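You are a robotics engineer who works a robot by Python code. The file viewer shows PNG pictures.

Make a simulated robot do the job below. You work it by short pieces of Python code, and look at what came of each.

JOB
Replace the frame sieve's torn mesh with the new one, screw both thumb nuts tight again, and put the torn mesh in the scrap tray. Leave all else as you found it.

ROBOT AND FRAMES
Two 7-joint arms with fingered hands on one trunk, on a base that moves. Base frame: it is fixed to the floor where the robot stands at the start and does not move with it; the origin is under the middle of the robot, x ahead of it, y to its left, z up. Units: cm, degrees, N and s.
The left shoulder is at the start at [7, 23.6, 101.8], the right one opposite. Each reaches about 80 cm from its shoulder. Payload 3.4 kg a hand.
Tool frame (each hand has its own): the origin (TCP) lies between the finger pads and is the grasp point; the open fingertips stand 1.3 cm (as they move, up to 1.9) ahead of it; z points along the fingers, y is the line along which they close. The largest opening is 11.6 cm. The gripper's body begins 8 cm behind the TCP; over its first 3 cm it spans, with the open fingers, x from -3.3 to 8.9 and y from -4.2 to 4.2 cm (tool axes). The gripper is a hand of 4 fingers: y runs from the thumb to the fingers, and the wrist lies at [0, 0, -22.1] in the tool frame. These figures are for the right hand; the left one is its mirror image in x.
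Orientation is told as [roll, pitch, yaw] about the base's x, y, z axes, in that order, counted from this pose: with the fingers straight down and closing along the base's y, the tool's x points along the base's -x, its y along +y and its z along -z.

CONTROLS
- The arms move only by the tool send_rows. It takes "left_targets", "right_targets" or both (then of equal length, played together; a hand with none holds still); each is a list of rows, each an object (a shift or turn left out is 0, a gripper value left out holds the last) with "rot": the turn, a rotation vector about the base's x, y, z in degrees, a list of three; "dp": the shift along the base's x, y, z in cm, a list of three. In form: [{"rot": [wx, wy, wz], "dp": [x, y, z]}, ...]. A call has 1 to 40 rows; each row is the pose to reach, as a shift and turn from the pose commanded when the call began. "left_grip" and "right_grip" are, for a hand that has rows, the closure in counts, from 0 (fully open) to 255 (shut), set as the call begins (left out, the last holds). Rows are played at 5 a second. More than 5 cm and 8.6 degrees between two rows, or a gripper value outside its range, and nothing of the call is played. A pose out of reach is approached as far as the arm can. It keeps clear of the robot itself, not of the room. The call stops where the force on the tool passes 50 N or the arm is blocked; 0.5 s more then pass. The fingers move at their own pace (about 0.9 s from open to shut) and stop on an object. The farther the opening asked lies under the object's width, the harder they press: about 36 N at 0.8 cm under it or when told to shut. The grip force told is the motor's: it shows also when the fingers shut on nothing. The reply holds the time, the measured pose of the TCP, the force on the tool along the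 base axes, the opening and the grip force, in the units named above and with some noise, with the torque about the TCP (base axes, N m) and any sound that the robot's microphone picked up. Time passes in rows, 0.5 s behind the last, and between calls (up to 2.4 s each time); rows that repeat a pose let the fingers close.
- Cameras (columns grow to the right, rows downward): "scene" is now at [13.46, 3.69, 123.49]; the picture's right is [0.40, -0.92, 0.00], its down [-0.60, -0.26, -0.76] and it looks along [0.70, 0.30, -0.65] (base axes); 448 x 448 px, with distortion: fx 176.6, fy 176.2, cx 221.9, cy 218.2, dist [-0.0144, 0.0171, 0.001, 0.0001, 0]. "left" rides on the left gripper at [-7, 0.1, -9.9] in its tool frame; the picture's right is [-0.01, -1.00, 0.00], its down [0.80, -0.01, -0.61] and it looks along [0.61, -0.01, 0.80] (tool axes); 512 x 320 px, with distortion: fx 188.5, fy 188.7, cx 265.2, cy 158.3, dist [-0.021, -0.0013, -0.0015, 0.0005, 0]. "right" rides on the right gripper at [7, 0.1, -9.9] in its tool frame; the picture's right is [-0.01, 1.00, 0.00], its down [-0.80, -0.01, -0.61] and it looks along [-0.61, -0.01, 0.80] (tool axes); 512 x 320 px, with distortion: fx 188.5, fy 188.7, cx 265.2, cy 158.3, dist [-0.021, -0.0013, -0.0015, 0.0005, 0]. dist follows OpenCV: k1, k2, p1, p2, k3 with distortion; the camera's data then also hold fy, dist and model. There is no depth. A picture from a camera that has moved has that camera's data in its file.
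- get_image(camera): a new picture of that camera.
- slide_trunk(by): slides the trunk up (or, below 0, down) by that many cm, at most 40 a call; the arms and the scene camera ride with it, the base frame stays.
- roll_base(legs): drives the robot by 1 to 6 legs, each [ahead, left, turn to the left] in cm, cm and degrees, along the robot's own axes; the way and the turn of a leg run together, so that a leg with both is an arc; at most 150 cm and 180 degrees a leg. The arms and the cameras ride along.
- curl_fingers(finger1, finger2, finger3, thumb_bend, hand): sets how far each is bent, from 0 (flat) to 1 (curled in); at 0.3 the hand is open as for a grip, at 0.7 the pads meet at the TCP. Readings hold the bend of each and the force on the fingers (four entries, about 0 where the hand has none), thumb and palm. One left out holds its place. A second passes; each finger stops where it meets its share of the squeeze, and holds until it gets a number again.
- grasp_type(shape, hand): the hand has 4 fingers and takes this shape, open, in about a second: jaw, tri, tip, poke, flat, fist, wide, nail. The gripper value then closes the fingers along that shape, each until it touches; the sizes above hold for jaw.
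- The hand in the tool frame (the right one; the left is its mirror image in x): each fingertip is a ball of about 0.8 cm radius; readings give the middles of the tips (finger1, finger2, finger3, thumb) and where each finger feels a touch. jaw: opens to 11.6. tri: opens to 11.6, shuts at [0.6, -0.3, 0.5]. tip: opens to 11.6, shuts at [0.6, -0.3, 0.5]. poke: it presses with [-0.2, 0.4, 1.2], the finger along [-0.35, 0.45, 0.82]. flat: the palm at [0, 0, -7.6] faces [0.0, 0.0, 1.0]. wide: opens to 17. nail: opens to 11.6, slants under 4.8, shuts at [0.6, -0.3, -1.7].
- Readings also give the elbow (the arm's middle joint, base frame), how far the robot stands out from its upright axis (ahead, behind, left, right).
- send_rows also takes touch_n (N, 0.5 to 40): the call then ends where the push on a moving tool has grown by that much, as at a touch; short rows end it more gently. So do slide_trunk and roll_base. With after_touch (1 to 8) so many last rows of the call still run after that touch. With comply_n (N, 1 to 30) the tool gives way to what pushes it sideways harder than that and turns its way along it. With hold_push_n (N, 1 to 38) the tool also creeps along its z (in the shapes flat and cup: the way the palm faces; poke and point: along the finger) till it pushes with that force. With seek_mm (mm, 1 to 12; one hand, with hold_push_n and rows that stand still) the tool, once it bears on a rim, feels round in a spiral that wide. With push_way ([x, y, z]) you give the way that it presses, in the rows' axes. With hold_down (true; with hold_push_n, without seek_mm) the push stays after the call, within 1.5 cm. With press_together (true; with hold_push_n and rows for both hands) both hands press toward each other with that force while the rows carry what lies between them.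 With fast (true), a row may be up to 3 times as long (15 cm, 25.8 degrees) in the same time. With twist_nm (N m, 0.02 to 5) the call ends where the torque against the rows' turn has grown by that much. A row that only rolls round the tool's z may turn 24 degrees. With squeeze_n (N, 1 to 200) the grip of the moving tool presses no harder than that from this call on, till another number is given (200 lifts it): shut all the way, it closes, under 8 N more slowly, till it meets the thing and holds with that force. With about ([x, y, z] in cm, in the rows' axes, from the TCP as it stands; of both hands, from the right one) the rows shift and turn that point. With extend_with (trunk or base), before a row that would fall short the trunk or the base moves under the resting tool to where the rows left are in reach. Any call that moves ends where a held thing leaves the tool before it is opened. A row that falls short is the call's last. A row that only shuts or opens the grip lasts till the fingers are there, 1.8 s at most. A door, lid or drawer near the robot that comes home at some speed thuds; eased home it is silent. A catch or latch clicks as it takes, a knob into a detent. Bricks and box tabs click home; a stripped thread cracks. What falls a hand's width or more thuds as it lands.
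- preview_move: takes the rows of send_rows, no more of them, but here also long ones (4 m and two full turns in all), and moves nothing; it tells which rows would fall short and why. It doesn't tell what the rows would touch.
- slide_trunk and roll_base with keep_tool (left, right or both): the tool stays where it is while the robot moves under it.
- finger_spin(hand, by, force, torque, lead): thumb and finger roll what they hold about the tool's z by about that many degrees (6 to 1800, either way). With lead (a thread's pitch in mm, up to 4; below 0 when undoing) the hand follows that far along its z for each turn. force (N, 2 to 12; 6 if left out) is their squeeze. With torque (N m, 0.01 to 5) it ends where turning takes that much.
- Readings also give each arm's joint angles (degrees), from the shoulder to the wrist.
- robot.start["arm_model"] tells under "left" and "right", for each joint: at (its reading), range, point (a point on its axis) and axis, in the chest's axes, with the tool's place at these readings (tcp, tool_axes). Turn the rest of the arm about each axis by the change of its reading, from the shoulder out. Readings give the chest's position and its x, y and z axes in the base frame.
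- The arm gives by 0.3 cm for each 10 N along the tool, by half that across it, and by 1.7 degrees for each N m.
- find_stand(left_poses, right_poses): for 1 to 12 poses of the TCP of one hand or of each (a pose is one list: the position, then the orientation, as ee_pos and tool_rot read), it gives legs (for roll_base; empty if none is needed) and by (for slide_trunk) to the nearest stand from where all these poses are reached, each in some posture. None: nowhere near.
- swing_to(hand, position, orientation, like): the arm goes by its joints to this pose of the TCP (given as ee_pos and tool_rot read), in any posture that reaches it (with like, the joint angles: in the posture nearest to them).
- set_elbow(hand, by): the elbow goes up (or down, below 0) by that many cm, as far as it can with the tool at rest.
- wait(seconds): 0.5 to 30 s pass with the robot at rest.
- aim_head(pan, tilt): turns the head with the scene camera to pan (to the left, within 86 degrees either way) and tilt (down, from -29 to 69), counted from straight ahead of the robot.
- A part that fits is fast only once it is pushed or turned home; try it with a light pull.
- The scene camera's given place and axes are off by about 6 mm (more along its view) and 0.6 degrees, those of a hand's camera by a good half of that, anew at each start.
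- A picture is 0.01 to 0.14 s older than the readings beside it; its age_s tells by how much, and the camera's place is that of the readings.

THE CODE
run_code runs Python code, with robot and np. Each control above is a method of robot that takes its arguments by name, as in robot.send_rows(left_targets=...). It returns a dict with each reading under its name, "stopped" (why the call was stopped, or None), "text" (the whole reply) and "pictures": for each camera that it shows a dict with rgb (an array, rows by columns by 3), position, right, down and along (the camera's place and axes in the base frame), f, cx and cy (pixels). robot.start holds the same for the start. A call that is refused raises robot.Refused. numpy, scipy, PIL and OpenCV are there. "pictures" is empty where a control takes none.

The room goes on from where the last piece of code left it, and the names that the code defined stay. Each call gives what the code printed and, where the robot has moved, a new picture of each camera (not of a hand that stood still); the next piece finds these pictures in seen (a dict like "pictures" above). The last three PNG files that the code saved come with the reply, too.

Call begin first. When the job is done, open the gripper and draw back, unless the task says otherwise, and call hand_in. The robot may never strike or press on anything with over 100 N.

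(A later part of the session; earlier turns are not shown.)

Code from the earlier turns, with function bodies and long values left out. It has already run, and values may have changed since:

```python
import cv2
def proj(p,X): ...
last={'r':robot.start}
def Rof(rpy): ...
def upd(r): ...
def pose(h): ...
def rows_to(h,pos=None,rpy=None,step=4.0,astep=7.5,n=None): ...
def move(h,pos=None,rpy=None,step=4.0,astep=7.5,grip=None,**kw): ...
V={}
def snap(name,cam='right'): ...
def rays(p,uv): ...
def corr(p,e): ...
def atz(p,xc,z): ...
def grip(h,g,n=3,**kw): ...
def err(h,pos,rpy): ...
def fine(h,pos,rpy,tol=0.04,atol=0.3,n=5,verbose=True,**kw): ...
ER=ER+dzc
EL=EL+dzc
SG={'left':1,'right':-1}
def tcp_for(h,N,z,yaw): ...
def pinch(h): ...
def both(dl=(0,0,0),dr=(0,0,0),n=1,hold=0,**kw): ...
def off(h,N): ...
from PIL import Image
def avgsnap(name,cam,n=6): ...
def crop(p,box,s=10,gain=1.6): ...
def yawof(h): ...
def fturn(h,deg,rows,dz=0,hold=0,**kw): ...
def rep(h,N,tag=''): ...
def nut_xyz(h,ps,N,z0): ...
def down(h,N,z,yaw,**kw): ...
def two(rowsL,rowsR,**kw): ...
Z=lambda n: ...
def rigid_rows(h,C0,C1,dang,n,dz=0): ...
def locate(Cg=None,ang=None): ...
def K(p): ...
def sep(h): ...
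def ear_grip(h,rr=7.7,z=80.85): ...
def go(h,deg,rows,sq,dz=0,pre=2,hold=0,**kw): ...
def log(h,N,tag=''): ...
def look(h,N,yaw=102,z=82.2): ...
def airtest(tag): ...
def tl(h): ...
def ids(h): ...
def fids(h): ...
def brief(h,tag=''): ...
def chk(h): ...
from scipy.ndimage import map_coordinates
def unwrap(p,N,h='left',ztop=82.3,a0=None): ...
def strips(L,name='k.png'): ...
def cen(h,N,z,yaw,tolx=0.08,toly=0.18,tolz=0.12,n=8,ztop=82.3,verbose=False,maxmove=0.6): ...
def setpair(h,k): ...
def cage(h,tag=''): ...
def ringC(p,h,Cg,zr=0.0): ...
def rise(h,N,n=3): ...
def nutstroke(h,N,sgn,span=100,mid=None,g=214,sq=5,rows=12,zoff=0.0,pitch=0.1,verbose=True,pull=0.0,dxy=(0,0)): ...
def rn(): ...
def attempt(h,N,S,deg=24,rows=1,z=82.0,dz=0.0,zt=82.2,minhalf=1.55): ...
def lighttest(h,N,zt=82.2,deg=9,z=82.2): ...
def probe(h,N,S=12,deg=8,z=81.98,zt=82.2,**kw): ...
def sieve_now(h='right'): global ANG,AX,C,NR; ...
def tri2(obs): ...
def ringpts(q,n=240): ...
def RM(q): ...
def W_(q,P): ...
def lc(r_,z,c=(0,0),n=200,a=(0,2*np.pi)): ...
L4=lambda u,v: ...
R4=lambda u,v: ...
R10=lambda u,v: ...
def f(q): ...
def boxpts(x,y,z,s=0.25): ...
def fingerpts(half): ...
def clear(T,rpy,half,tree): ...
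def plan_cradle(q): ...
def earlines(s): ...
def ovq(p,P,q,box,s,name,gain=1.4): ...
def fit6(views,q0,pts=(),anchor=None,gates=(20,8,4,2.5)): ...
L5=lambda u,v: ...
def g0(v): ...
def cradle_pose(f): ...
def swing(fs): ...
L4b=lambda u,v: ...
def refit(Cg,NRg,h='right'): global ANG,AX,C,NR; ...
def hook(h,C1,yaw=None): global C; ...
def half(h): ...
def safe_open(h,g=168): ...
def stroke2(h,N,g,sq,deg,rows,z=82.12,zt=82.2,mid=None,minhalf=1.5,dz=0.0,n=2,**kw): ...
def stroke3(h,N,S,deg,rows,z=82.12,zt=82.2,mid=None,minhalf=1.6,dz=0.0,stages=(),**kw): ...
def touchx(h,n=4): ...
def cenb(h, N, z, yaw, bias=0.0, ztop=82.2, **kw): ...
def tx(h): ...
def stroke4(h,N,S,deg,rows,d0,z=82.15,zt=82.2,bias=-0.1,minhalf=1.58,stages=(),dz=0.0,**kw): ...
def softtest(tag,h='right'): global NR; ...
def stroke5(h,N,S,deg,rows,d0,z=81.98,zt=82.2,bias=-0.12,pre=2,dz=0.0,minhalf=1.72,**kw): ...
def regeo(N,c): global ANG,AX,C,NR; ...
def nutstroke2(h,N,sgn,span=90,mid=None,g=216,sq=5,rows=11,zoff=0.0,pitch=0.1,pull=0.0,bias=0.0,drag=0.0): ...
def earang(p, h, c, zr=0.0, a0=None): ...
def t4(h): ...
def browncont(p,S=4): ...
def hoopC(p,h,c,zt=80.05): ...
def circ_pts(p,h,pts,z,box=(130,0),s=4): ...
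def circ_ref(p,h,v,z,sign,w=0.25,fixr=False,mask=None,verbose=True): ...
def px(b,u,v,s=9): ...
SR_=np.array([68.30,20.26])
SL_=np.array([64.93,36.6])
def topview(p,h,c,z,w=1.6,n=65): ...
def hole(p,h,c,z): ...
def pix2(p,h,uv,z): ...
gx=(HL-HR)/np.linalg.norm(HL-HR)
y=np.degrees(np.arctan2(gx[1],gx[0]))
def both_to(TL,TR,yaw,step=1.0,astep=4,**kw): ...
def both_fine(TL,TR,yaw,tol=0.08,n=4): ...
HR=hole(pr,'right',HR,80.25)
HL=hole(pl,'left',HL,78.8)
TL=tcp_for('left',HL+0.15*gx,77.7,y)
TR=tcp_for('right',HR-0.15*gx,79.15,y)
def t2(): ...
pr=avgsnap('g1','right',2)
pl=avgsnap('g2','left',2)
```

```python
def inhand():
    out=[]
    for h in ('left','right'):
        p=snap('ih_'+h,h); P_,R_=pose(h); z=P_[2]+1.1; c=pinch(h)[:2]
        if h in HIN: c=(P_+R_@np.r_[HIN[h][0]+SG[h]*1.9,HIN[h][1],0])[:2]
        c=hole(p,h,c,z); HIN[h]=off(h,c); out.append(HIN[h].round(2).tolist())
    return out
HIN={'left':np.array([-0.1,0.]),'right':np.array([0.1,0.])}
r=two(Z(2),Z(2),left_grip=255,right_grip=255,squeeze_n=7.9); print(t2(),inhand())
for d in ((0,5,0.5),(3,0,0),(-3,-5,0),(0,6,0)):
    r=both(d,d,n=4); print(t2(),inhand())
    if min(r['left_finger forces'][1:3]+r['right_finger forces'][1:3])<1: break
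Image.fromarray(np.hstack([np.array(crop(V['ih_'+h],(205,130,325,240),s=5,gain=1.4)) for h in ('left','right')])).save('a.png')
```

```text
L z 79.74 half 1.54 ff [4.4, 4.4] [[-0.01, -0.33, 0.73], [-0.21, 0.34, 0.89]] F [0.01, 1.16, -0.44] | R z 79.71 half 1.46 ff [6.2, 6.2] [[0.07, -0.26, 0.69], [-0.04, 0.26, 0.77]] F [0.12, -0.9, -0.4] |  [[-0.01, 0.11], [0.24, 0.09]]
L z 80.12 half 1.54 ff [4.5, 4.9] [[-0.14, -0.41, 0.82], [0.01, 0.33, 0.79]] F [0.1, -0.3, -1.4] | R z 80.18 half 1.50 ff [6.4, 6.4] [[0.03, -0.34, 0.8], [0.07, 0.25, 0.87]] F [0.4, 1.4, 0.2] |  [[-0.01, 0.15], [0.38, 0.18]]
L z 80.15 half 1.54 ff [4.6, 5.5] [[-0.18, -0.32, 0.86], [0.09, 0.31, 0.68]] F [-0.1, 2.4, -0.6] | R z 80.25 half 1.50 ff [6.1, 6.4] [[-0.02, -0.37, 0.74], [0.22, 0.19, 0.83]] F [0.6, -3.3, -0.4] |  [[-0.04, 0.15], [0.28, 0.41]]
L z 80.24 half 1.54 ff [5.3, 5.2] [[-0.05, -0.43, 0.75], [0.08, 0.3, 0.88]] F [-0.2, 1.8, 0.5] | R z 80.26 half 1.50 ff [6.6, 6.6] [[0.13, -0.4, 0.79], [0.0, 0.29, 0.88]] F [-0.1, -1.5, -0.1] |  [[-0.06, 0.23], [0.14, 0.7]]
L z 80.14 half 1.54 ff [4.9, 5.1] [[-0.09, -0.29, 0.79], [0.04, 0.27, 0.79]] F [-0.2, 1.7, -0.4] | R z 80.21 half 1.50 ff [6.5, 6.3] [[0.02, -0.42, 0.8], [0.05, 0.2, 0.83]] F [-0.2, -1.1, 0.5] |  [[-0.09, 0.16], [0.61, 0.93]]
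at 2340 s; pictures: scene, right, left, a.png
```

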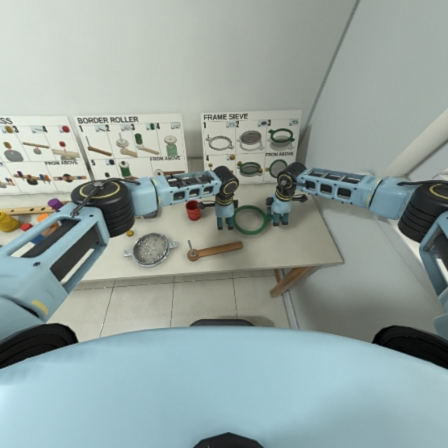

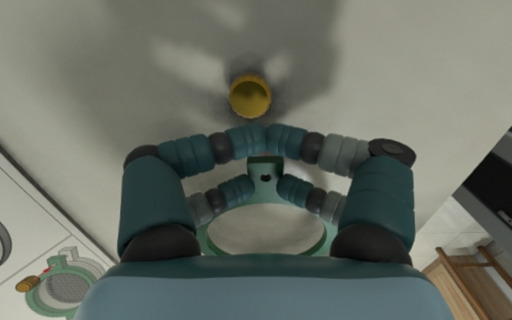

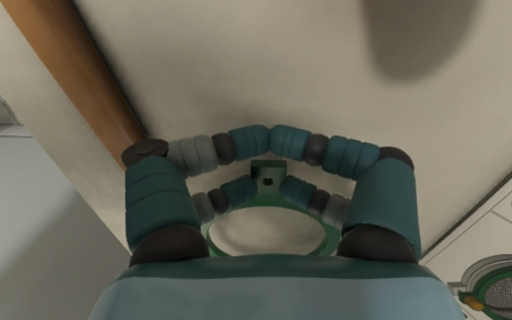

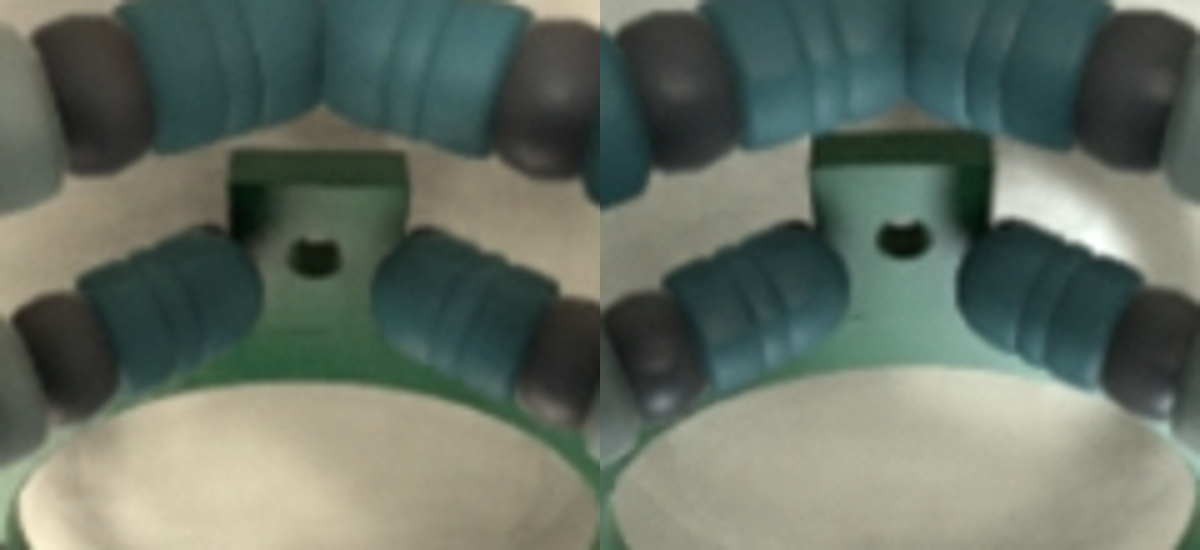

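```python
def ring_rows(Cn,ang,z,n,D=None):
    # rows for both hands: pinch points on a rigid bar
    a=pinch('left'); b=pinch('right'); C0=(a+b)[:2]/2; D0=np.linalg.norm((a-b)[:2]); a0=np.degrees(np.arctan2(*(a-b)[1::-1])); D=D0 if D is None else D
    out={'left':[],'right':[]}
    for h,s in (('left',1),('right',-1)):
        P_,R_=pose(h); y0=yawof(h)
        for i in range(1,n+1):
            f=i/n; an=a0+(90+ang-a0)*f; c=C0+(np.array(Cn)-C0)*f; d=D0+(D-D0)*f; yy=y0+an-a0
            o=(a if s==1 else b)[:2]-P_[:2]; t=np.radians(an-a0); o=np.array([[np.cos(t),-np.sin(t)],[np.sin(t),np.cos(t)]])@o
            T=np.r_[c+s*d/2*np.array([np.cos(np.radians(an)),np.sin(np.radians(an))])-o,P_[2]+(z-P_[2])*f]
            out[h].append({'dp':(T-P_).tolist(),'rot':[0,0,an-a0]})
    return out['left'],out['right']
def held(): r=last['r']; return min(r['left_finger forces'][1:3]+r['right_finger forces'][1:3])>1 and min(half('left'),half('right'))>1.3
a=pinch('left'); b=pinch('right'); C0=(a+b)[:2]/2; D0=np.linalg.norm((a-b)[:2]); print(a,b,D0); DD=D0-0.03
CS=(SR_+SL_)/2; AS=11.65
for Cn,an,z,n in ((C0+[-1,0],5,88,5),([74.6,2],3,88,5),([74.3,30],6,88,12),(CS+[0.5,0.8],AS,85,6),(CS,AS,82.0,4)):
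    r=two(*ring_rows(Cn,an,z,n,DD)); print(t2())
    if not held() or r['stopped']: break
pr=avgsnap('g1','right',2); pl=avgsnap('g2','left',2)
Image.fromarray(np.hstack([np.array(crop(p,(215,110,315,220),s=6,gain=1.5)) for p in (pl,pr)])).save('a.png')
```

```text
[77.7  -0.26 81.92] [ 79.23 -16.58  81.93] 16.386719804059986
L z 88.18 half 1.54 ff [4.3, 6.1] [[-0.26, -0.35, 0.71], [0.22, 0.29, 0.8]] F [0.6, 1.9, -0.4] | R z 87.88 half 1.50 ff [6.5, 6.0] [[-0.14, -0.36, 0.79], [0.33, 0.27, 0.76]] F [0.4, -2.1, 0.2] | 
L z 87.83 half 0.72 ff [0.1, 0.0] None F [0.2, 0.0, 0.1] | R z 88.36 half 0.69 ff [0.0, 0.0] None F [-0.2, -0.1, -0.4] |
at 2344 s; pictures: scene, right, left, a.png
```

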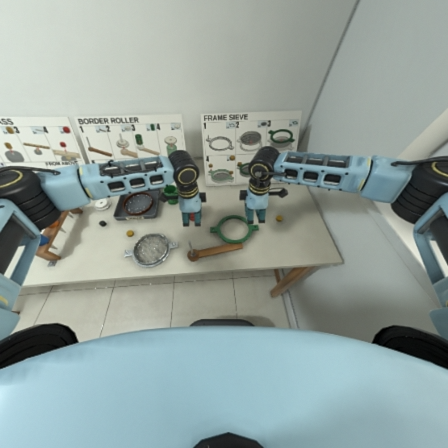

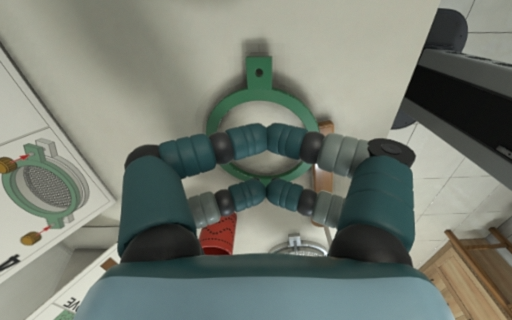

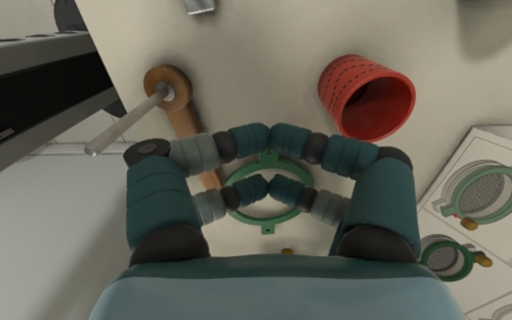

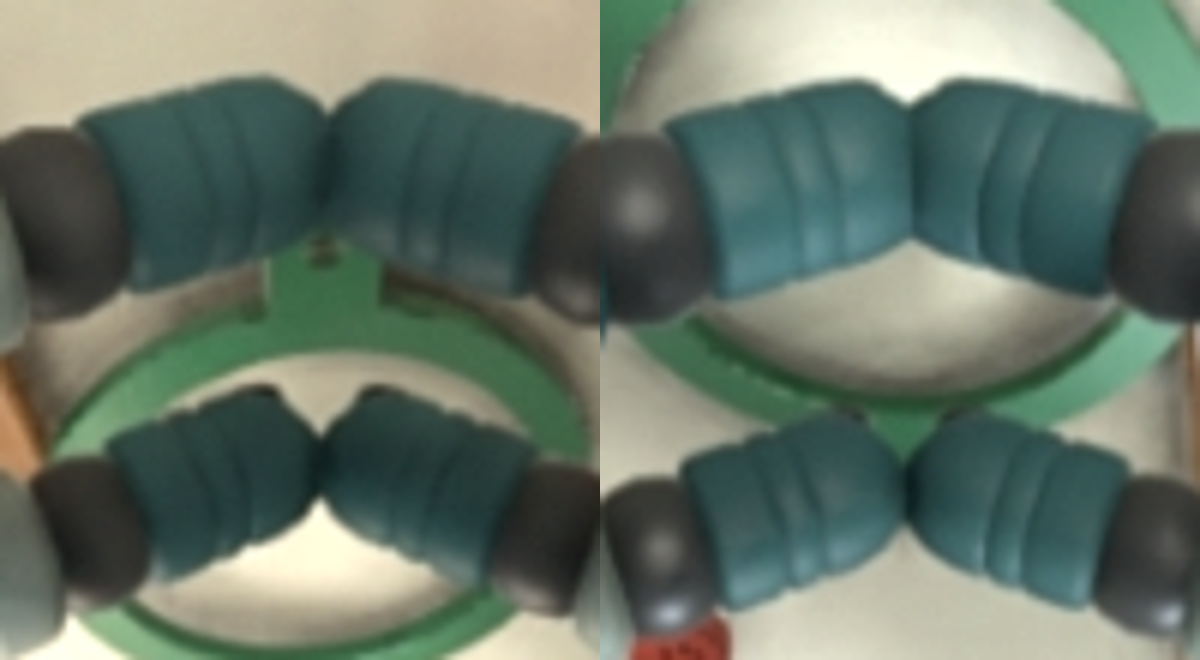

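```python
print(last['r']['text'][-400:])
two(Z(2),Z(2),left_grip=60,right_grip=60,squeeze_n=5)
pr=avgsnap('g1','right',4); pl=avgsnap('g2','left',4); ps=avgsnap('ss','scene',4)
crop(pr,(165,30,385,270),s=4,gain=1.2).save('a.png'); crop(pl,(100,20,420,270),s=3,gain=1.2).save('b.png'); crop(ps,(110,180,300,280),s=5,gain=1.0).save('c.png')
print('pin foot',pix2(pl,'left',(164,91),79.6),'pin top',pix2(pl,'left',(93,150),89.7))
```

```text
tool's z of: [50.0, -290.0]
right joints allow a turn about the tool's z of: [110.0, -230.0]
trunk travel left (down, up): [-70.3, 23.7]
robot x, y, heading: [27.21, 1.86, -0.4]
stands out: [54.9, 26.3, 42.2, 41.9]
chest position: [27.26, 2.04, 119.94]
chest axes: [[1.0, -0.0042, -0.0033], [0.0042, 1.0, 0.0], [0.0033, -0.0001, 1.0]]
head pan, tilt: [0.1, 55.0]
stops so far: 2, the hardest at 88 N
pin foot [64.12 12.73] pin top [64.3  12.77]
at 2346 s; pictures: scene, right, left, a.png, b.png, c.png
```

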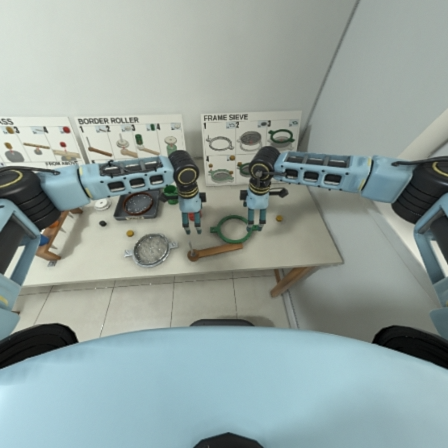

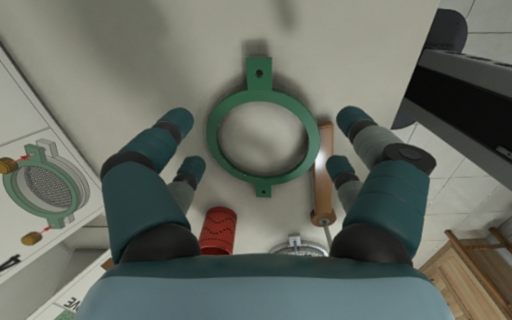

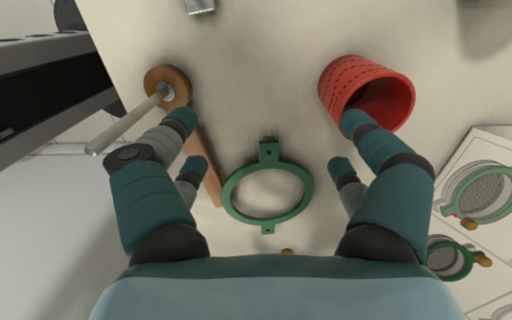

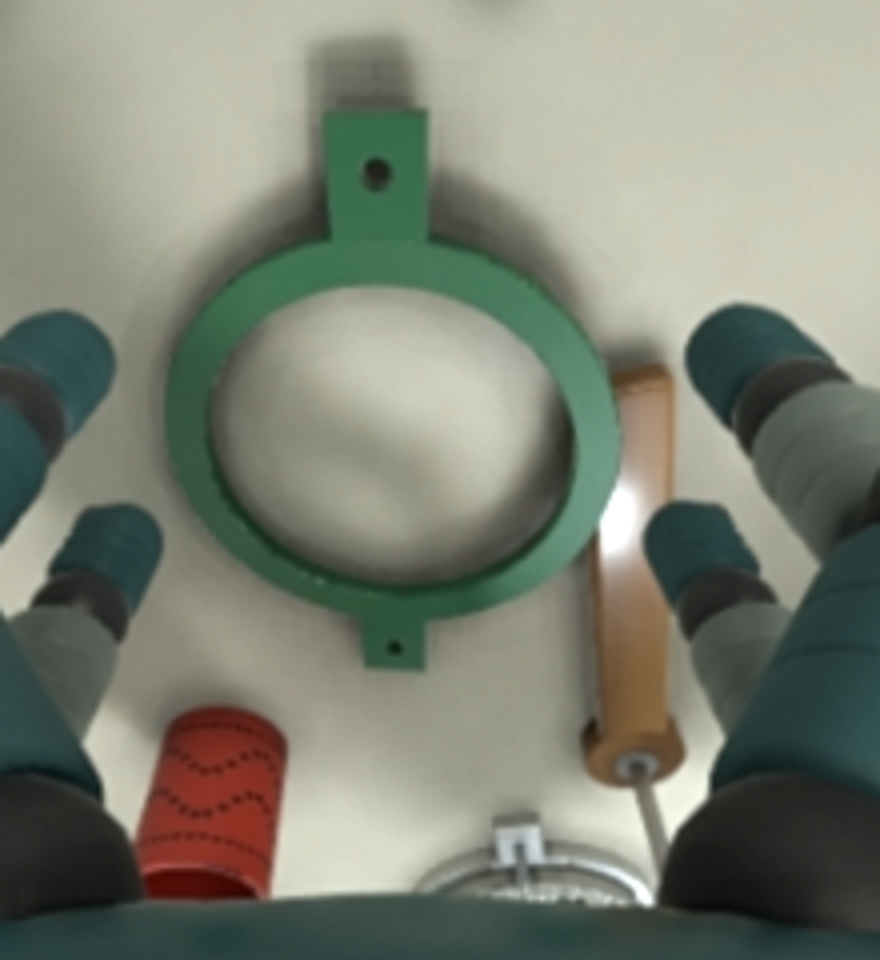

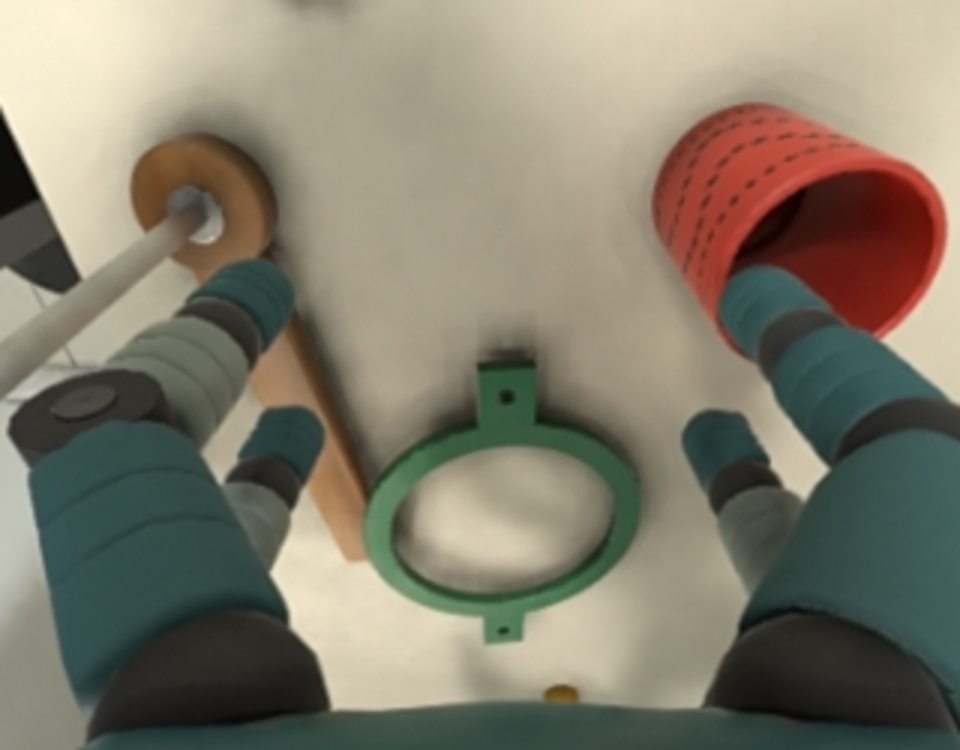

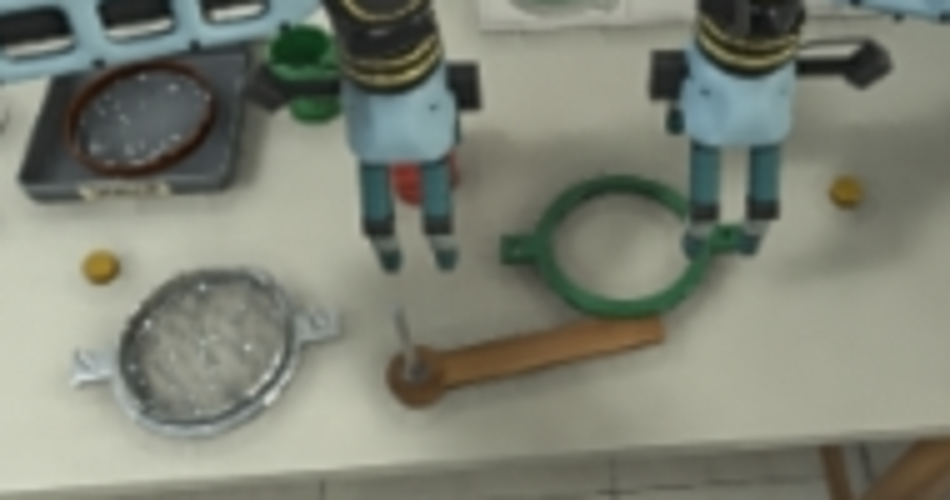

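```python
PRr=corr(pr,ER); PL=corr(pl,EL)
uR1=px((165,30),377,174,4); uL1=px((165,30),395,648,4); uL2=px((100,20),506,397,3); uR2=px((100,20),503,631,3)
print('R hole',tri2([(PRr,uR1),(PL,uR2)]),'L hole',tri2([(PRr,uL1),(PL,uL2)]))
HR=pix2(pr,'right',uR1,79.5); HL=pix2(pl,'left',uL2,79.5); print(HR,HL)
q0=np.r_[(HR+HL)/2,79.5,0,6,0]; qg=fit6([(pr,PRr),(pl,PL)],q0,pts=[(PRr,uR1,(0,-8.345,0)),(PRr,uL1,(0,8.345,0)),(PL,uL2,(0,8.345,0)),(PL,uR2,(0,-8.345,0))]); print(qg, W_(qg,[(0,-8.345,0),(0,8.345,0),(6.93,0,-0.75),(-6.5,0,-0.75)]))
qr=fit6([(pr,PRr)],qg,pts=[(PRr,uR1,(0,-8.345,0)),(PRr,uL1,(0,8.345,0))]); print(qr, W_(qr,[(0,-8.345,0),(0,8.345,0),(6.93,0,-0.75),(-6.5,0,-0.75)]))
print('cup foot',[pix2(pl,'left',px((100,20),*u,3),78.0).round(1) for u in ((655,200),(750,103),(690,125))],'rim',[pix2(pl,'left',px((100,20),*u,3),86).round(1) for u in ((720,300),(945,225),(850,142))])
ovq(pr,PRr,qg,(165,30,385,240),4,'a.png')
```

```text
R hole (array([ 75.75, -10.96,  79.91]), [np.float64(0.03), np.float64(0.03)]) L hole (array([74.87,  5.77, 79.53]), [np.float64(0.03), np.float64(0.03)])
[ 75.73 -10.87] [74.91  5.75]
[75.31 -2.61 79.55  0.54  7.58  2.98] [[ 75.74 -10.95  79.42]
 [ 74.89   5.72  79.68]
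 [ 82.07  -2.24  77.9 ]
 [ 68.78  -2.95  79.66]]
[75.32 -2.55 79.47  2.75  6.36  3.15] [[ 75.76 -10.87  79.02]
 [ 74.89   5.77  79.92]
 [ 82.12  -2.11  77.98]
 [ 68.79  -2.89  79.43]]
cup foot [array([79.7, 13.5]), array([82.1, 16.7]), array([80.3, 15.9])] rim [array([79.4, 13.6]), array([83.9, 15.6]), array([81.1, 17.2])]
at 2346 s; pictures: a.png
```

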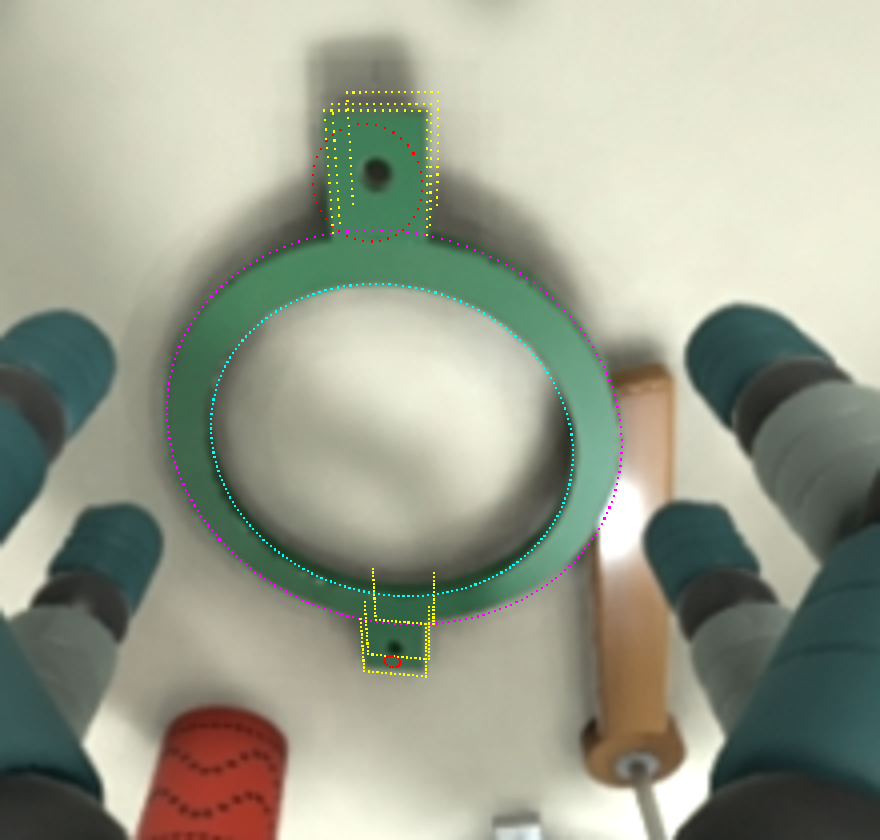

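```python
both((0,-2,3),(0,-4,3),n=2)
upd(robot.grasp_type(shape='jaw',hand='right')); upd(robot.grasp_type(shape='jaw',hand='left')); two(Z(3),Z(3),left_grip=176,right_grip=176,squeeze_n=5)
gx=(HL-HR)/np.linalg.norm(HL-HR); y=93.0
def hole_uv(p,h,X):
    q_=corr(p,EL if h=='left' else ER); c=hole(p,h,X[:2],X[2]); return q_,proj(q_,np.array([[*c,X[2]]]))[0]
OBS={'left':[],'right':[]}; ims={'left':[],'right':[]}
for h,H,s in (('left',HL,1),('right',HR,-1)):
    o='right' if h=='left' else 'left'
    for sh,z in ((-6.0,84.0),(0.0,84.0),(0.0,81.8)):
        move(h,tcp_for(h,H+s*sh*gx,z,y),[0,0,y],step=2); p=avgsnap('x',h,4); X=np.r_[H,79.6]
        if len(OBS[h])>=2: X=tri2(OBS[h])[0]
        q_,uv=hole_uv(p,h,X); OBS[h].append((q_,uv)); b=(int(uv[0])-30,int(uv[1])-30,int(uv[0])+30,int(uv[1])+30)
        im=np.array(crop(p,b,s=6,gain=1.4)); cv2.drawMarker(im,(int((uv[0]+0.5-b[0])*6),int((uv[1]+0.5-b[1])*6)),(255,0,0),cv2.MARKER_CROSS,16,1); ims[h].append(im)
    print(h,tri2(OBS[h]))
Image.fromarray(np.vstack([np.hstack(ims[h]) for h in ims])).save('a.png')
```

```text
left (array([74.93,  5.97, 79.65]), [np.float64(0.04), np.float64(0.14), np.float64(0.1)])
right (array([ 75.78, -11.  ,  80.07]), [np.float64(0.03), np.float64(0.12), np.float64(0.09)])
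at 2358 s; pictures: scene, right, left, a.png
```

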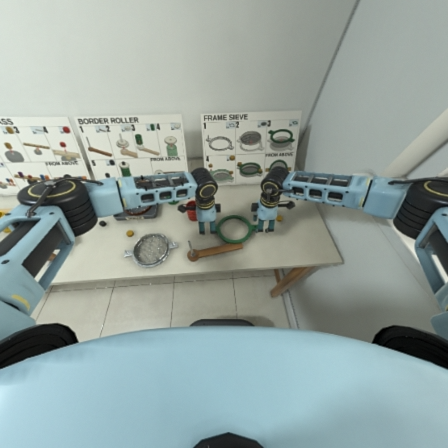

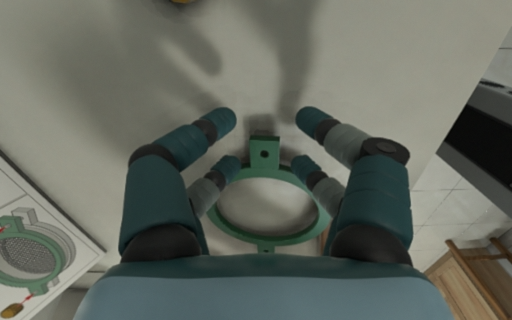

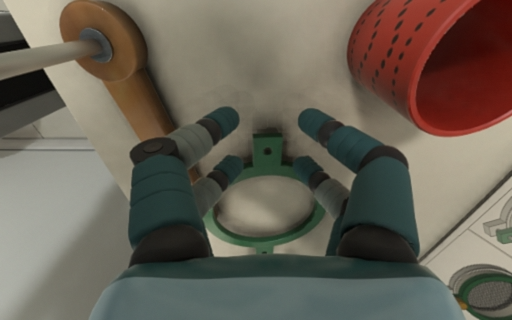

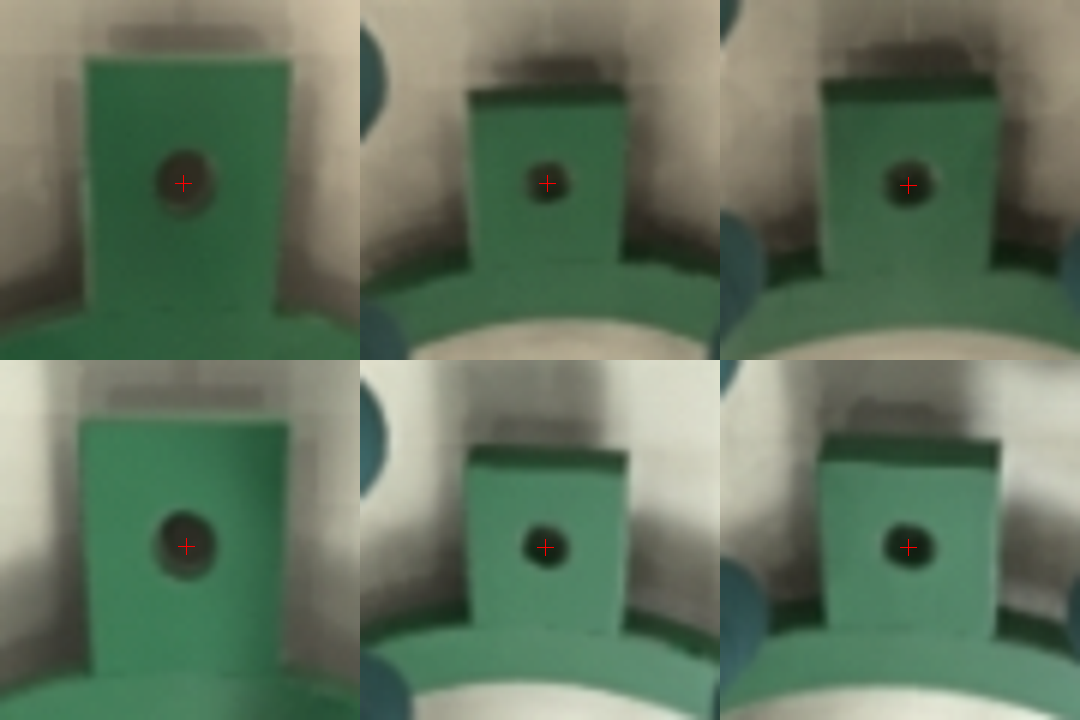

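```python
def tcp3(h,X,rpy): return np.array(X,float)-Rof(rpy)@np.array([SG[h]*1.9,0,0.45])
def both_to3(XL,XR,rpy,step=1.0,astep=3,**kw):
    TL=tcp3('left',XL,rpy); TR=tcp3('right',XR,rpy); n=max(len(rows_to('left',TL,rpy,step,astep)),len(rows_to('right',TR,rpy,step,astep)))
    return two(rows_to('left',TL,rpy,n=n),rows_to('right',TR,rpy,n=n),**kw)
def both_fine3(XL,XR,rpy,tol=0.08,n=4):
    for i in range(n):
        a,ra=err('left',tcp3('left',XL,rpy),rpy); b,rb=err('right',tcp3('right',XR,rpy),rpy)
        if max(np.linalg.norm(a),np.linalg.norm(b))<tol and max(np.linalg.norm(ra),np.linalg.norm(rb))<0.6: break
        two([{'dp':(a*(np.linalg.norm(a)>=tol)).tolist(),'rot':ra.tolist()}]*2,[{'dp':(b*(np.linalg.norm(b)>=tol)).tolist(),'rot':rb.tolist()}]*2)
HL=hole(avgsnap('x','left',3),'left',np.array([74.93,5.9]),79.45); HR=hole(avgsnap('x','right',3),'right',np.array([75.78,-11.]),79.85); print(HL,HR)
XL=np.r_[HL-[0.04,0]-0.1*gx,79.12]; XR=np.r_[HR-[0.05,0]+0.1*gx,79.35]; RP=[7,0,y]
both_to3(XL+[0,0,1.5],XR+[0,0,1.5],RP); both_to3(XL+[0,0,0.2],XR+[0,0,0.2],RP,step=0.5,touch_n=3); both_fine3(XL,XR,RP); print(pinch('left'),pinch('right')); print(t2())
r=two(Z(3),Z(3),left_grip=216,right_grip=216,squeeze_n=5); print(t2())
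r=upd(robot.wait(seconds=0.5)); print(t2())
pr=avgsnap('g1','right',2); pl=avgsnap('g2','left',2)
Image.fromarray(np.hstack([np.array(crop(p,(215,115,315,225),s=6,gain=1.6)) for p in (pl,pr)])).save('a.png')
```

```text
[74.85  5.81] [ 75.75 -10.73]
[74.78  5.78 79.07] [ 75.78 -10.62  79.27]
L z 79.58 half 2.49 ff [0.1, 5.0] [None, [-0.23, -0.34, 0.79]] F [0.9, -2.2, 9.0] | R z 79.74 half 2.62 ff [0.0, 0.0] None F [0.2, -0.5, -0.1] | 
STOP stopped in row 3 (left hand): the held thing left the tool; the commanded pose is now the measured one
L z 79.63 half 1.80 ff [4.4, 4.3] [[-0.07, -0.62, -0.05], [-0.04, 0.49, -0.01]] F [2.0, -0.99, 7.3] | R z 79.76 half 1.91 ff [1.5, 1.3] [[0.02, -0.75, 0.1], [-0.08, 0.64, -0.02]] F [0.04, 0.08, -0.03] | 
L z 79.62 half 1.80 ff [4.4, 5.0] [[-0.08, -0.68, 0.02], [-0.11, 0.53, 0.13]] F [0.15, 0.04, 0.23] | R z 79.77 half 1.84 ff [2.3, 2.1] [[-0.1, -0.6, -0.01], [0.01, 0.73, 0.08]] F [-0.28, -0.18, -0.68] |
at 2366 s; pictures: scene, right, left, a.png
```

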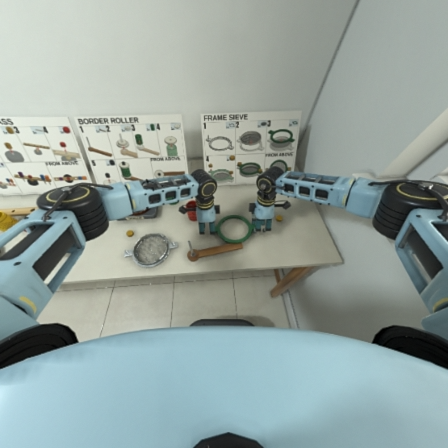

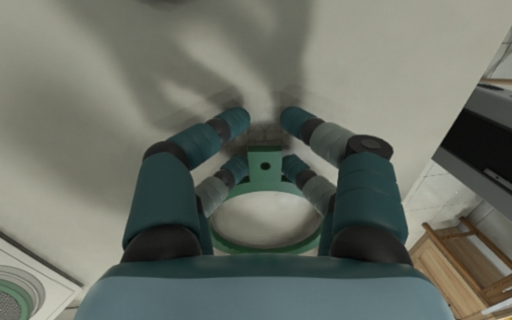

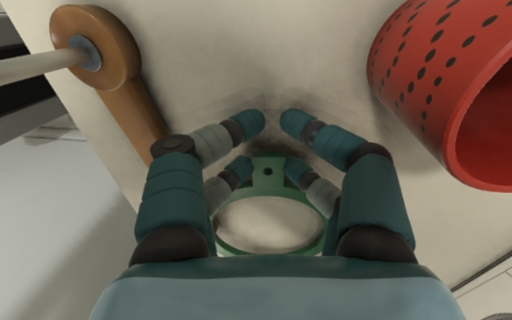

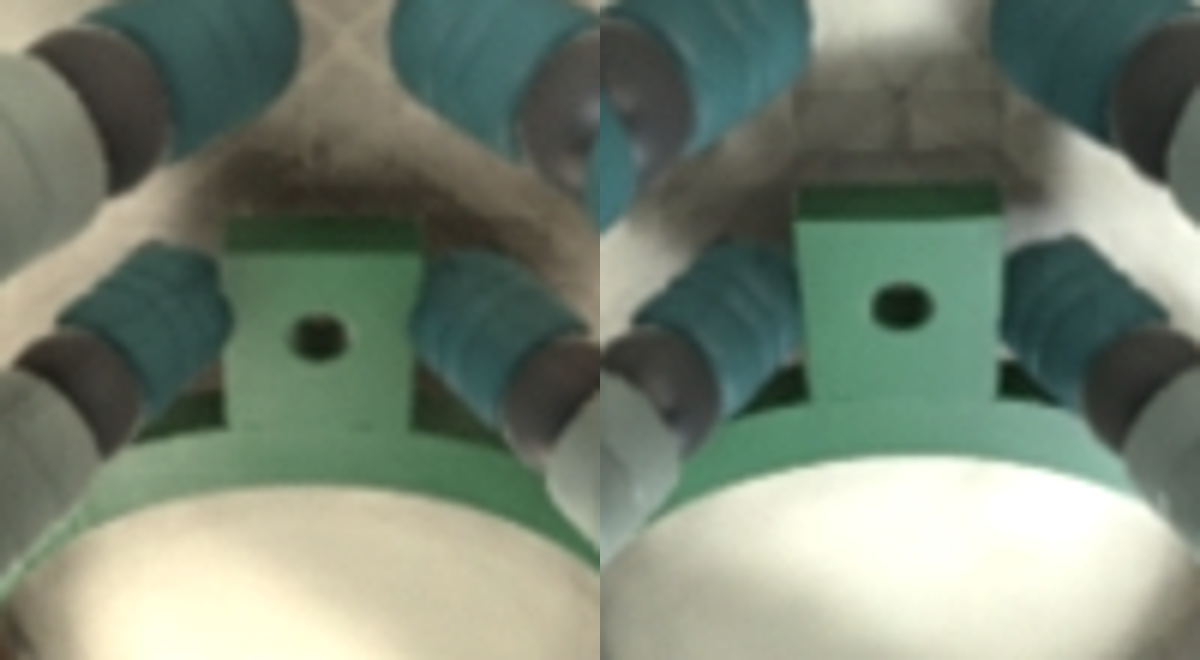

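```python
grip('left',180,n=2,squeeze_n=5)
XR2=pinch('right')*[1,1,0]+[0,0,78.98]; RP=[3,0,y]
r=move('right',tcp3('right',XR2,RP),RP,step=0.3,astep=2); fine('right',tcp3('right',XR2,RP),RP,tol=0.08,atol=0.6,n=2,verbose=False); print(t2())
HL=hole(avgsnap('x','left',3),'left',HL,79.45); XL=np.r_[HL-[0.04,0]-0.1*gx,78.98]
r=move('left',tcp3('left',XL,RP),RP,step=0.3,astep=2); fine('left',tcp3('left',XL,RP),RP,tol=0.08,atol=0.6,n=3,verbose=False); print(t2())
grip('left',216,n=3,squeeze_n=5); print(t2()); print(pinch('left'),pinch('right'))
pr=avgsnap('g1','right',2); pl=avgsnap('g2','left',2)
Image.fromarray(np.hstack([np.array(crop(p,(215,115,315,225),s=6,gain=1.6)) for p in (pl,pr)])).save('a.png')
```

```text
L z 79.59 half 2.48 ff [0.1, 0.0] [None, None] F [-0.4, -0.8, 4.7] | R z 79.56 half 1.82 ff [7.5, 11.4] [[-0.01, -0.86, -0.06], [0.16, 0.23, 0.3]] F [0.4, 1.3, 6.6] | 
L z 79.44 half 2.45 ff [0.0, 0.0] [None, None] F [2.4, 0.0, 10.1] | R z 79.55 half 1.69 ff [9.7, 15.0] [[-0.05, -0.46, -0.06], [0.05, 0.16, 0.31]] F [0.3, 2.7, 6.9] | 
L z 79.51 half 1.81 ff [4.1, 6.6] [[0.0, -0.59, -0.01], [-0.22, 0.34, 0.35]] F [2.58, -0.05, 8.09] | R z 79.55 half 1.75 ff [10.5, 12.0] [[-0.08, -0.58, -0.06], [0.12, 0.55, 0.01]] F [0.02, 1.86, 6.23] | 
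[74.89  5.55 79.09] [ 75.83 -10.51  78.98]
at 2375 s; pictures: scene, right, left, a.png
```

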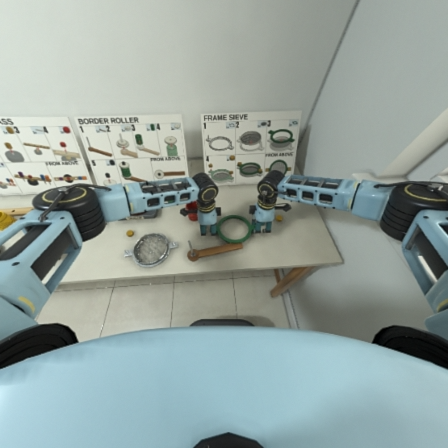

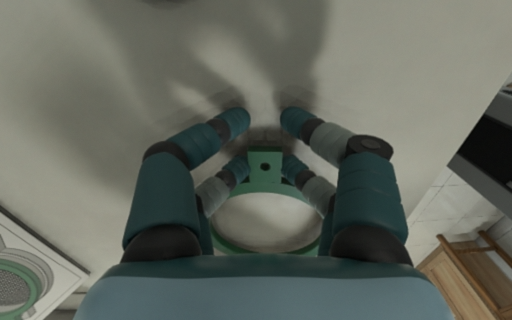

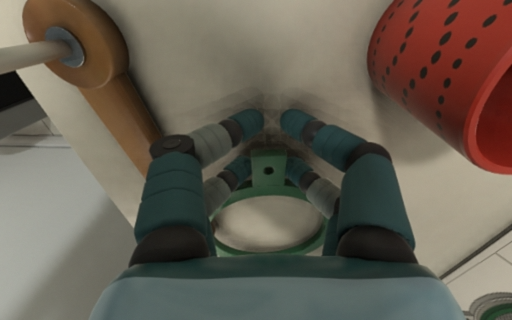

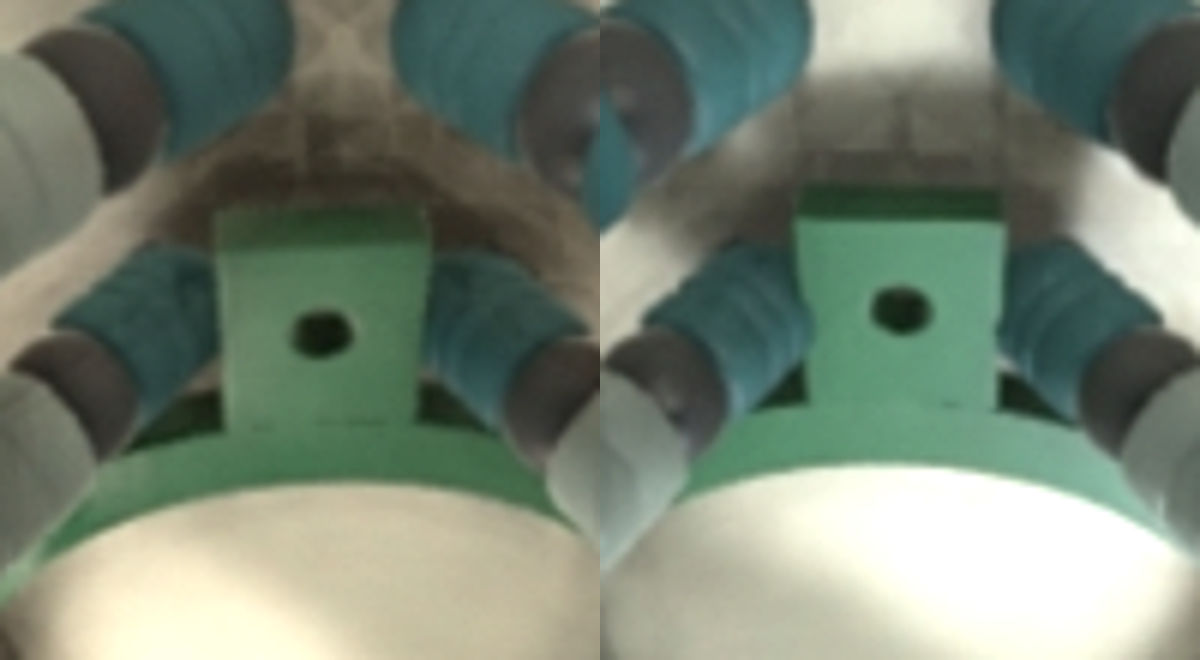

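```python
r=both((0,0,0.35),(0,0,0.35),n=1); print(t2())
r=two(Z(2),Z(2),left_grip=255,right_grip=255,squeeze_n=9); print(t2())
r=both((0,0,1.0),(0,0,1.0),n=2); print(t2())
a=pinch('left'); b=pinch('right'); RP=[-3,0,y]
r=both_to3([a[0]+1.0,a[1]-0.5,81.4],[b[0]+1.0,b[1]-0.5,81.4],RP,step=0.5,astep=2); print(t2()); r=upd(robot.wait(seconds=0.5)); print(t2())
pr=avgsnap('g1','right',2); pl=avgsnap('g2','left',2)
Image.fromarray(np.hstack([np.array(crop(p,(200,115,330,265),s=5,gain=1.6)) for p in (pl,pr)])).save('a.png')
```

```text
L z 79.72 half 1.86 ff [1.2, 1.4] [[-0.08, -0.63, 0.04], [0.03, 0.7, -0.15]] F [-0.3, -0.2, -0.7] | R z 79.87 half 1.75 ff [10.1, 10.1] [[-0.01, -0.59, -0.05], [0.07, 0.61, -0.1]] F [-0.1, -0.4, 0.2] | 
L z 79.70 half 1.79 ff [7.9, 7.9] [[0.02, -0.63, 0.23], [-0.1, 0.5, -0.06]] F [0.06, 0.02, -0.49] | R z 79.85 half 1.71 ff [8.7, 8.7] [[0.02, -0.49, -0.03], [0.01, 0.46, -0.07]] F [-0.08, -0.06, -0.42] | 
L z 80.63 half 1.79 ff [7.9, 8.1] [[-0.13, -0.6, 0.14], [-0.16, 0.58, -0.2]] F [0.3, -0.7, -0.3] | R z 80.76 half 1.71 ff [8.7, 8.7] [[-0.12, -0.51, -0.02], [0.12, 0.46, -0.04]] F [-1.0, 0.8, -0.5] | 
L z 81.91 half 1.79 ff [7.9, 8.0] [[0.07, -0.58, 0.16], [-0.09, 0.48, -0.19]] F [1.1, -1.2, -0.5] | R z 81.82 half 1.71 ff [8.9, 8.7] [[-0.04, -0.55, 0.04], [0.09, 0.49, -0.03]] F [-0.2, 0.6, 0.4] | 
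L z 81.91 half 1.79 ff [7.9, 8.1] [[0.09, -0.65, 0.15], [-0.06, 0.54, -0.21]] F [-0.26, -1.37, -0.65] | R z 81.81 half 1.71 ff [8.6, 8.7] [[-0.06, -0.52, -0.01], [0.01, 0.51, -0.06]] F [0.2, 1.4, -0.53] |
at 2384 s; pictures: scene, right, left, a.png
```

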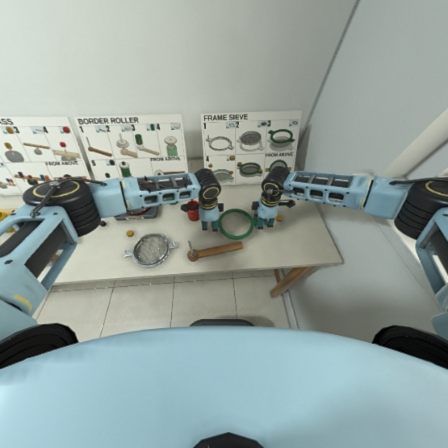

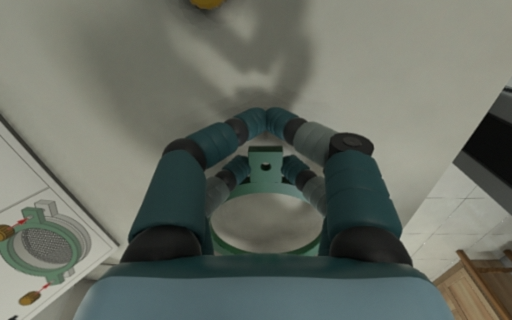

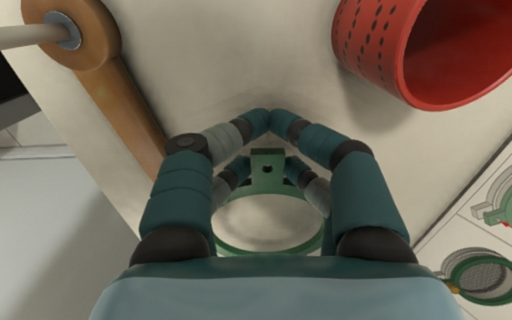

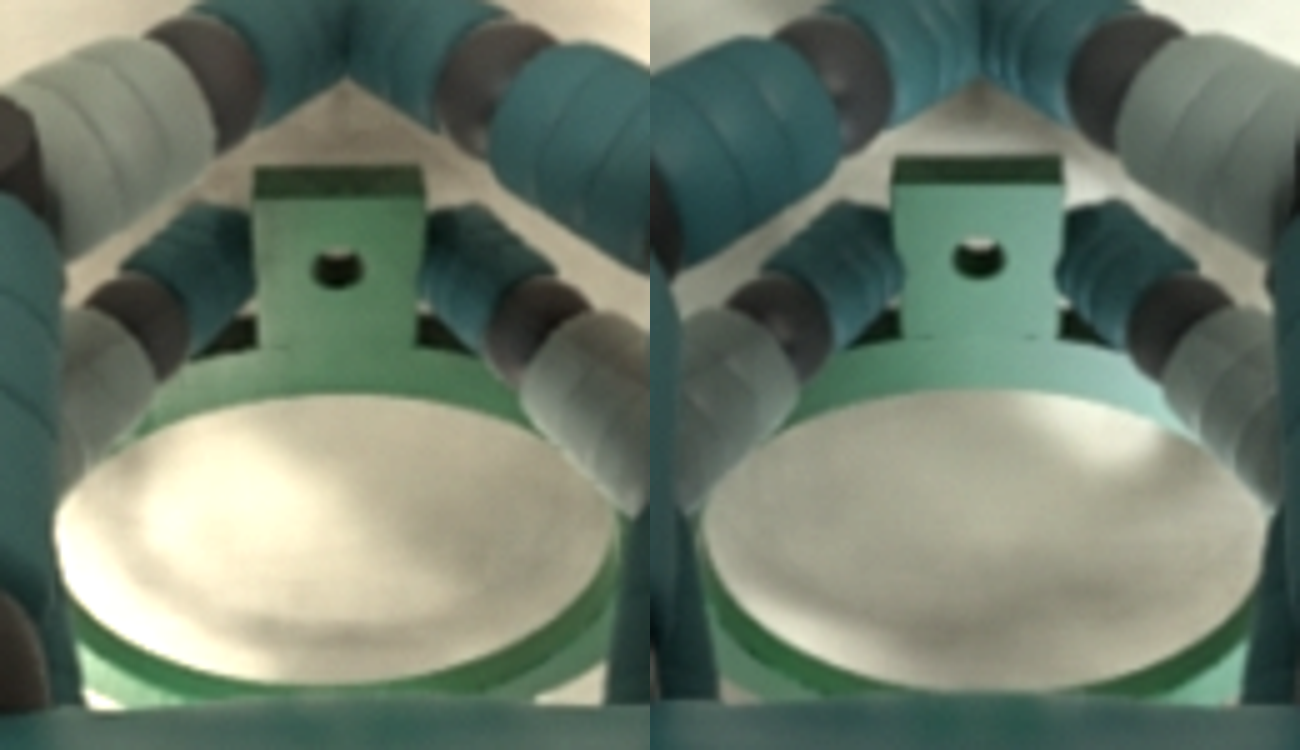

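```python
def earpics(): return [avgsnap('ih_'+h,h,2) for h in ('left','right')]
r=two(Z(2),Z(2),left_grip=255,right_grip=255,squeeze_n=12); print(t2()); E0=earpics()
a=pinch('left'); b=pinch('right'); DD=np.linalg.norm((a-b)[:2]); C0=(a+b)[:2]/2; print(C0,DD)
for Cn,an,z,n in (([77,-9],3,81.9,3),([80,-10],10,82.5,3),([76,-9],0,81.9,3),([75.5,-4],3,82.2,3),([77,-10],3,81.9,3),([75,-4],3,82.2,3)):
    r=two(*ring_rows(Cn,an,z,n,DD)); print(t2())
    if not held() or r['stopped']: break
E1=earpics()
Image.fromarray(np.vstack([np.hstack([np.array(crop(p,(225,135,305,200),s=7,gain=1.6)) for p in E]) for E in (E0,E1)])).save('a.png')
```

```text
L z 81.91 half 1.79 ff [10.9, 10.9] [[-0.01, -0.63, 0.22], [-0.12, 0.51, -0.19]] F [0.08, -1.4, -0.77] | R z 81.81 half 1.66 ff [10.9, 10.9] [[-0.04, -0.48, 0.05], [-0.04, 0.47, -0.11]] F [-0.16, 1.19, -0.37] | 
[76.34 -3.13] 16.01902932083429
L z 81.86 half 1.79 ff [11.2, 11.1] [[0.03, -0.63, 0.05], [-0.1, 0.6, -0.17]] F [-0.2, 0.5, -0.9] | R z 81.99 half 1.66 ff [11.8, 11.7] [[-0.03, -0.42, 0.0], [0.05, 0.47, -0.2]] F [0.3, 0.0, 0.4] | 
L z 82.48 half 1.79 ff [11.2, 11.2] [[0.06, -0.71, 0.09], [-0.06, 0.61, -0.14]] F [0.6, 0.5, 0.2] | R z 82.44 half 1.66 ff [11.7, 11.9] [[-0.02, -0.38, 0.01], [0.05, 0.42, -0.19]] F [-0.1, -0.5, -1.5] | 
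L z 81.97 half 1.79 ff [11.3, 11.2] [[0.03, -0.59, 0.11], [-0.17, 0.54, -0.15]] F [0.5, 2.2, 0.8] | R z 81.94 half 1.67 ff [11.7, 11.8] [[0.03, -0.38, 0.01], [0.01, 0.54, -0.1]] F [-1.0, -2.1, -0.2] | 
L z 82.18 half 1.79 ff [11.2, 11.1] [[0.06, -0.55, 0.08], [-0.16, 0.65, -0.1]] F [-0.7, 3.5, 0.0] | R z 82.24 half 1.67 ff [11.7, 11.5] [[-0.04, -0.43, 0.06], [0.18, 0.48, -0.11]] F [-0.2, -3.1, -0.8] | 
L z 81.88 half 1.79 ff [10.9, 11.1] [[0.01, -0.62, 0.16], [-0.06, 0.63, -0.06]] F [-0.1, -2.4, -0.7] | R z 81.85 half 1.67 ff [11.8, 11.5] [[0.0, -0.49, 0.07], [0.18, 0.45, -0.1]] F [-0.3, 2.8, -0.3] | 
L z 82.30 half 1.79 ff [11.1, 11.1] [[0.05, -0.66, 0.1], [-0.03, 0.55, -0.07]] F [-1.6, 0.6, -0.8] | R z 82.16 half 1.67 ff [11.7, 11.7] [[-0.06, -0.42, 0.04], [0.2, 0.5, -0.11]] F [0.4, -1.2, -0.7] |
at 2395 s; pictures: scene, right, left, a.png
```

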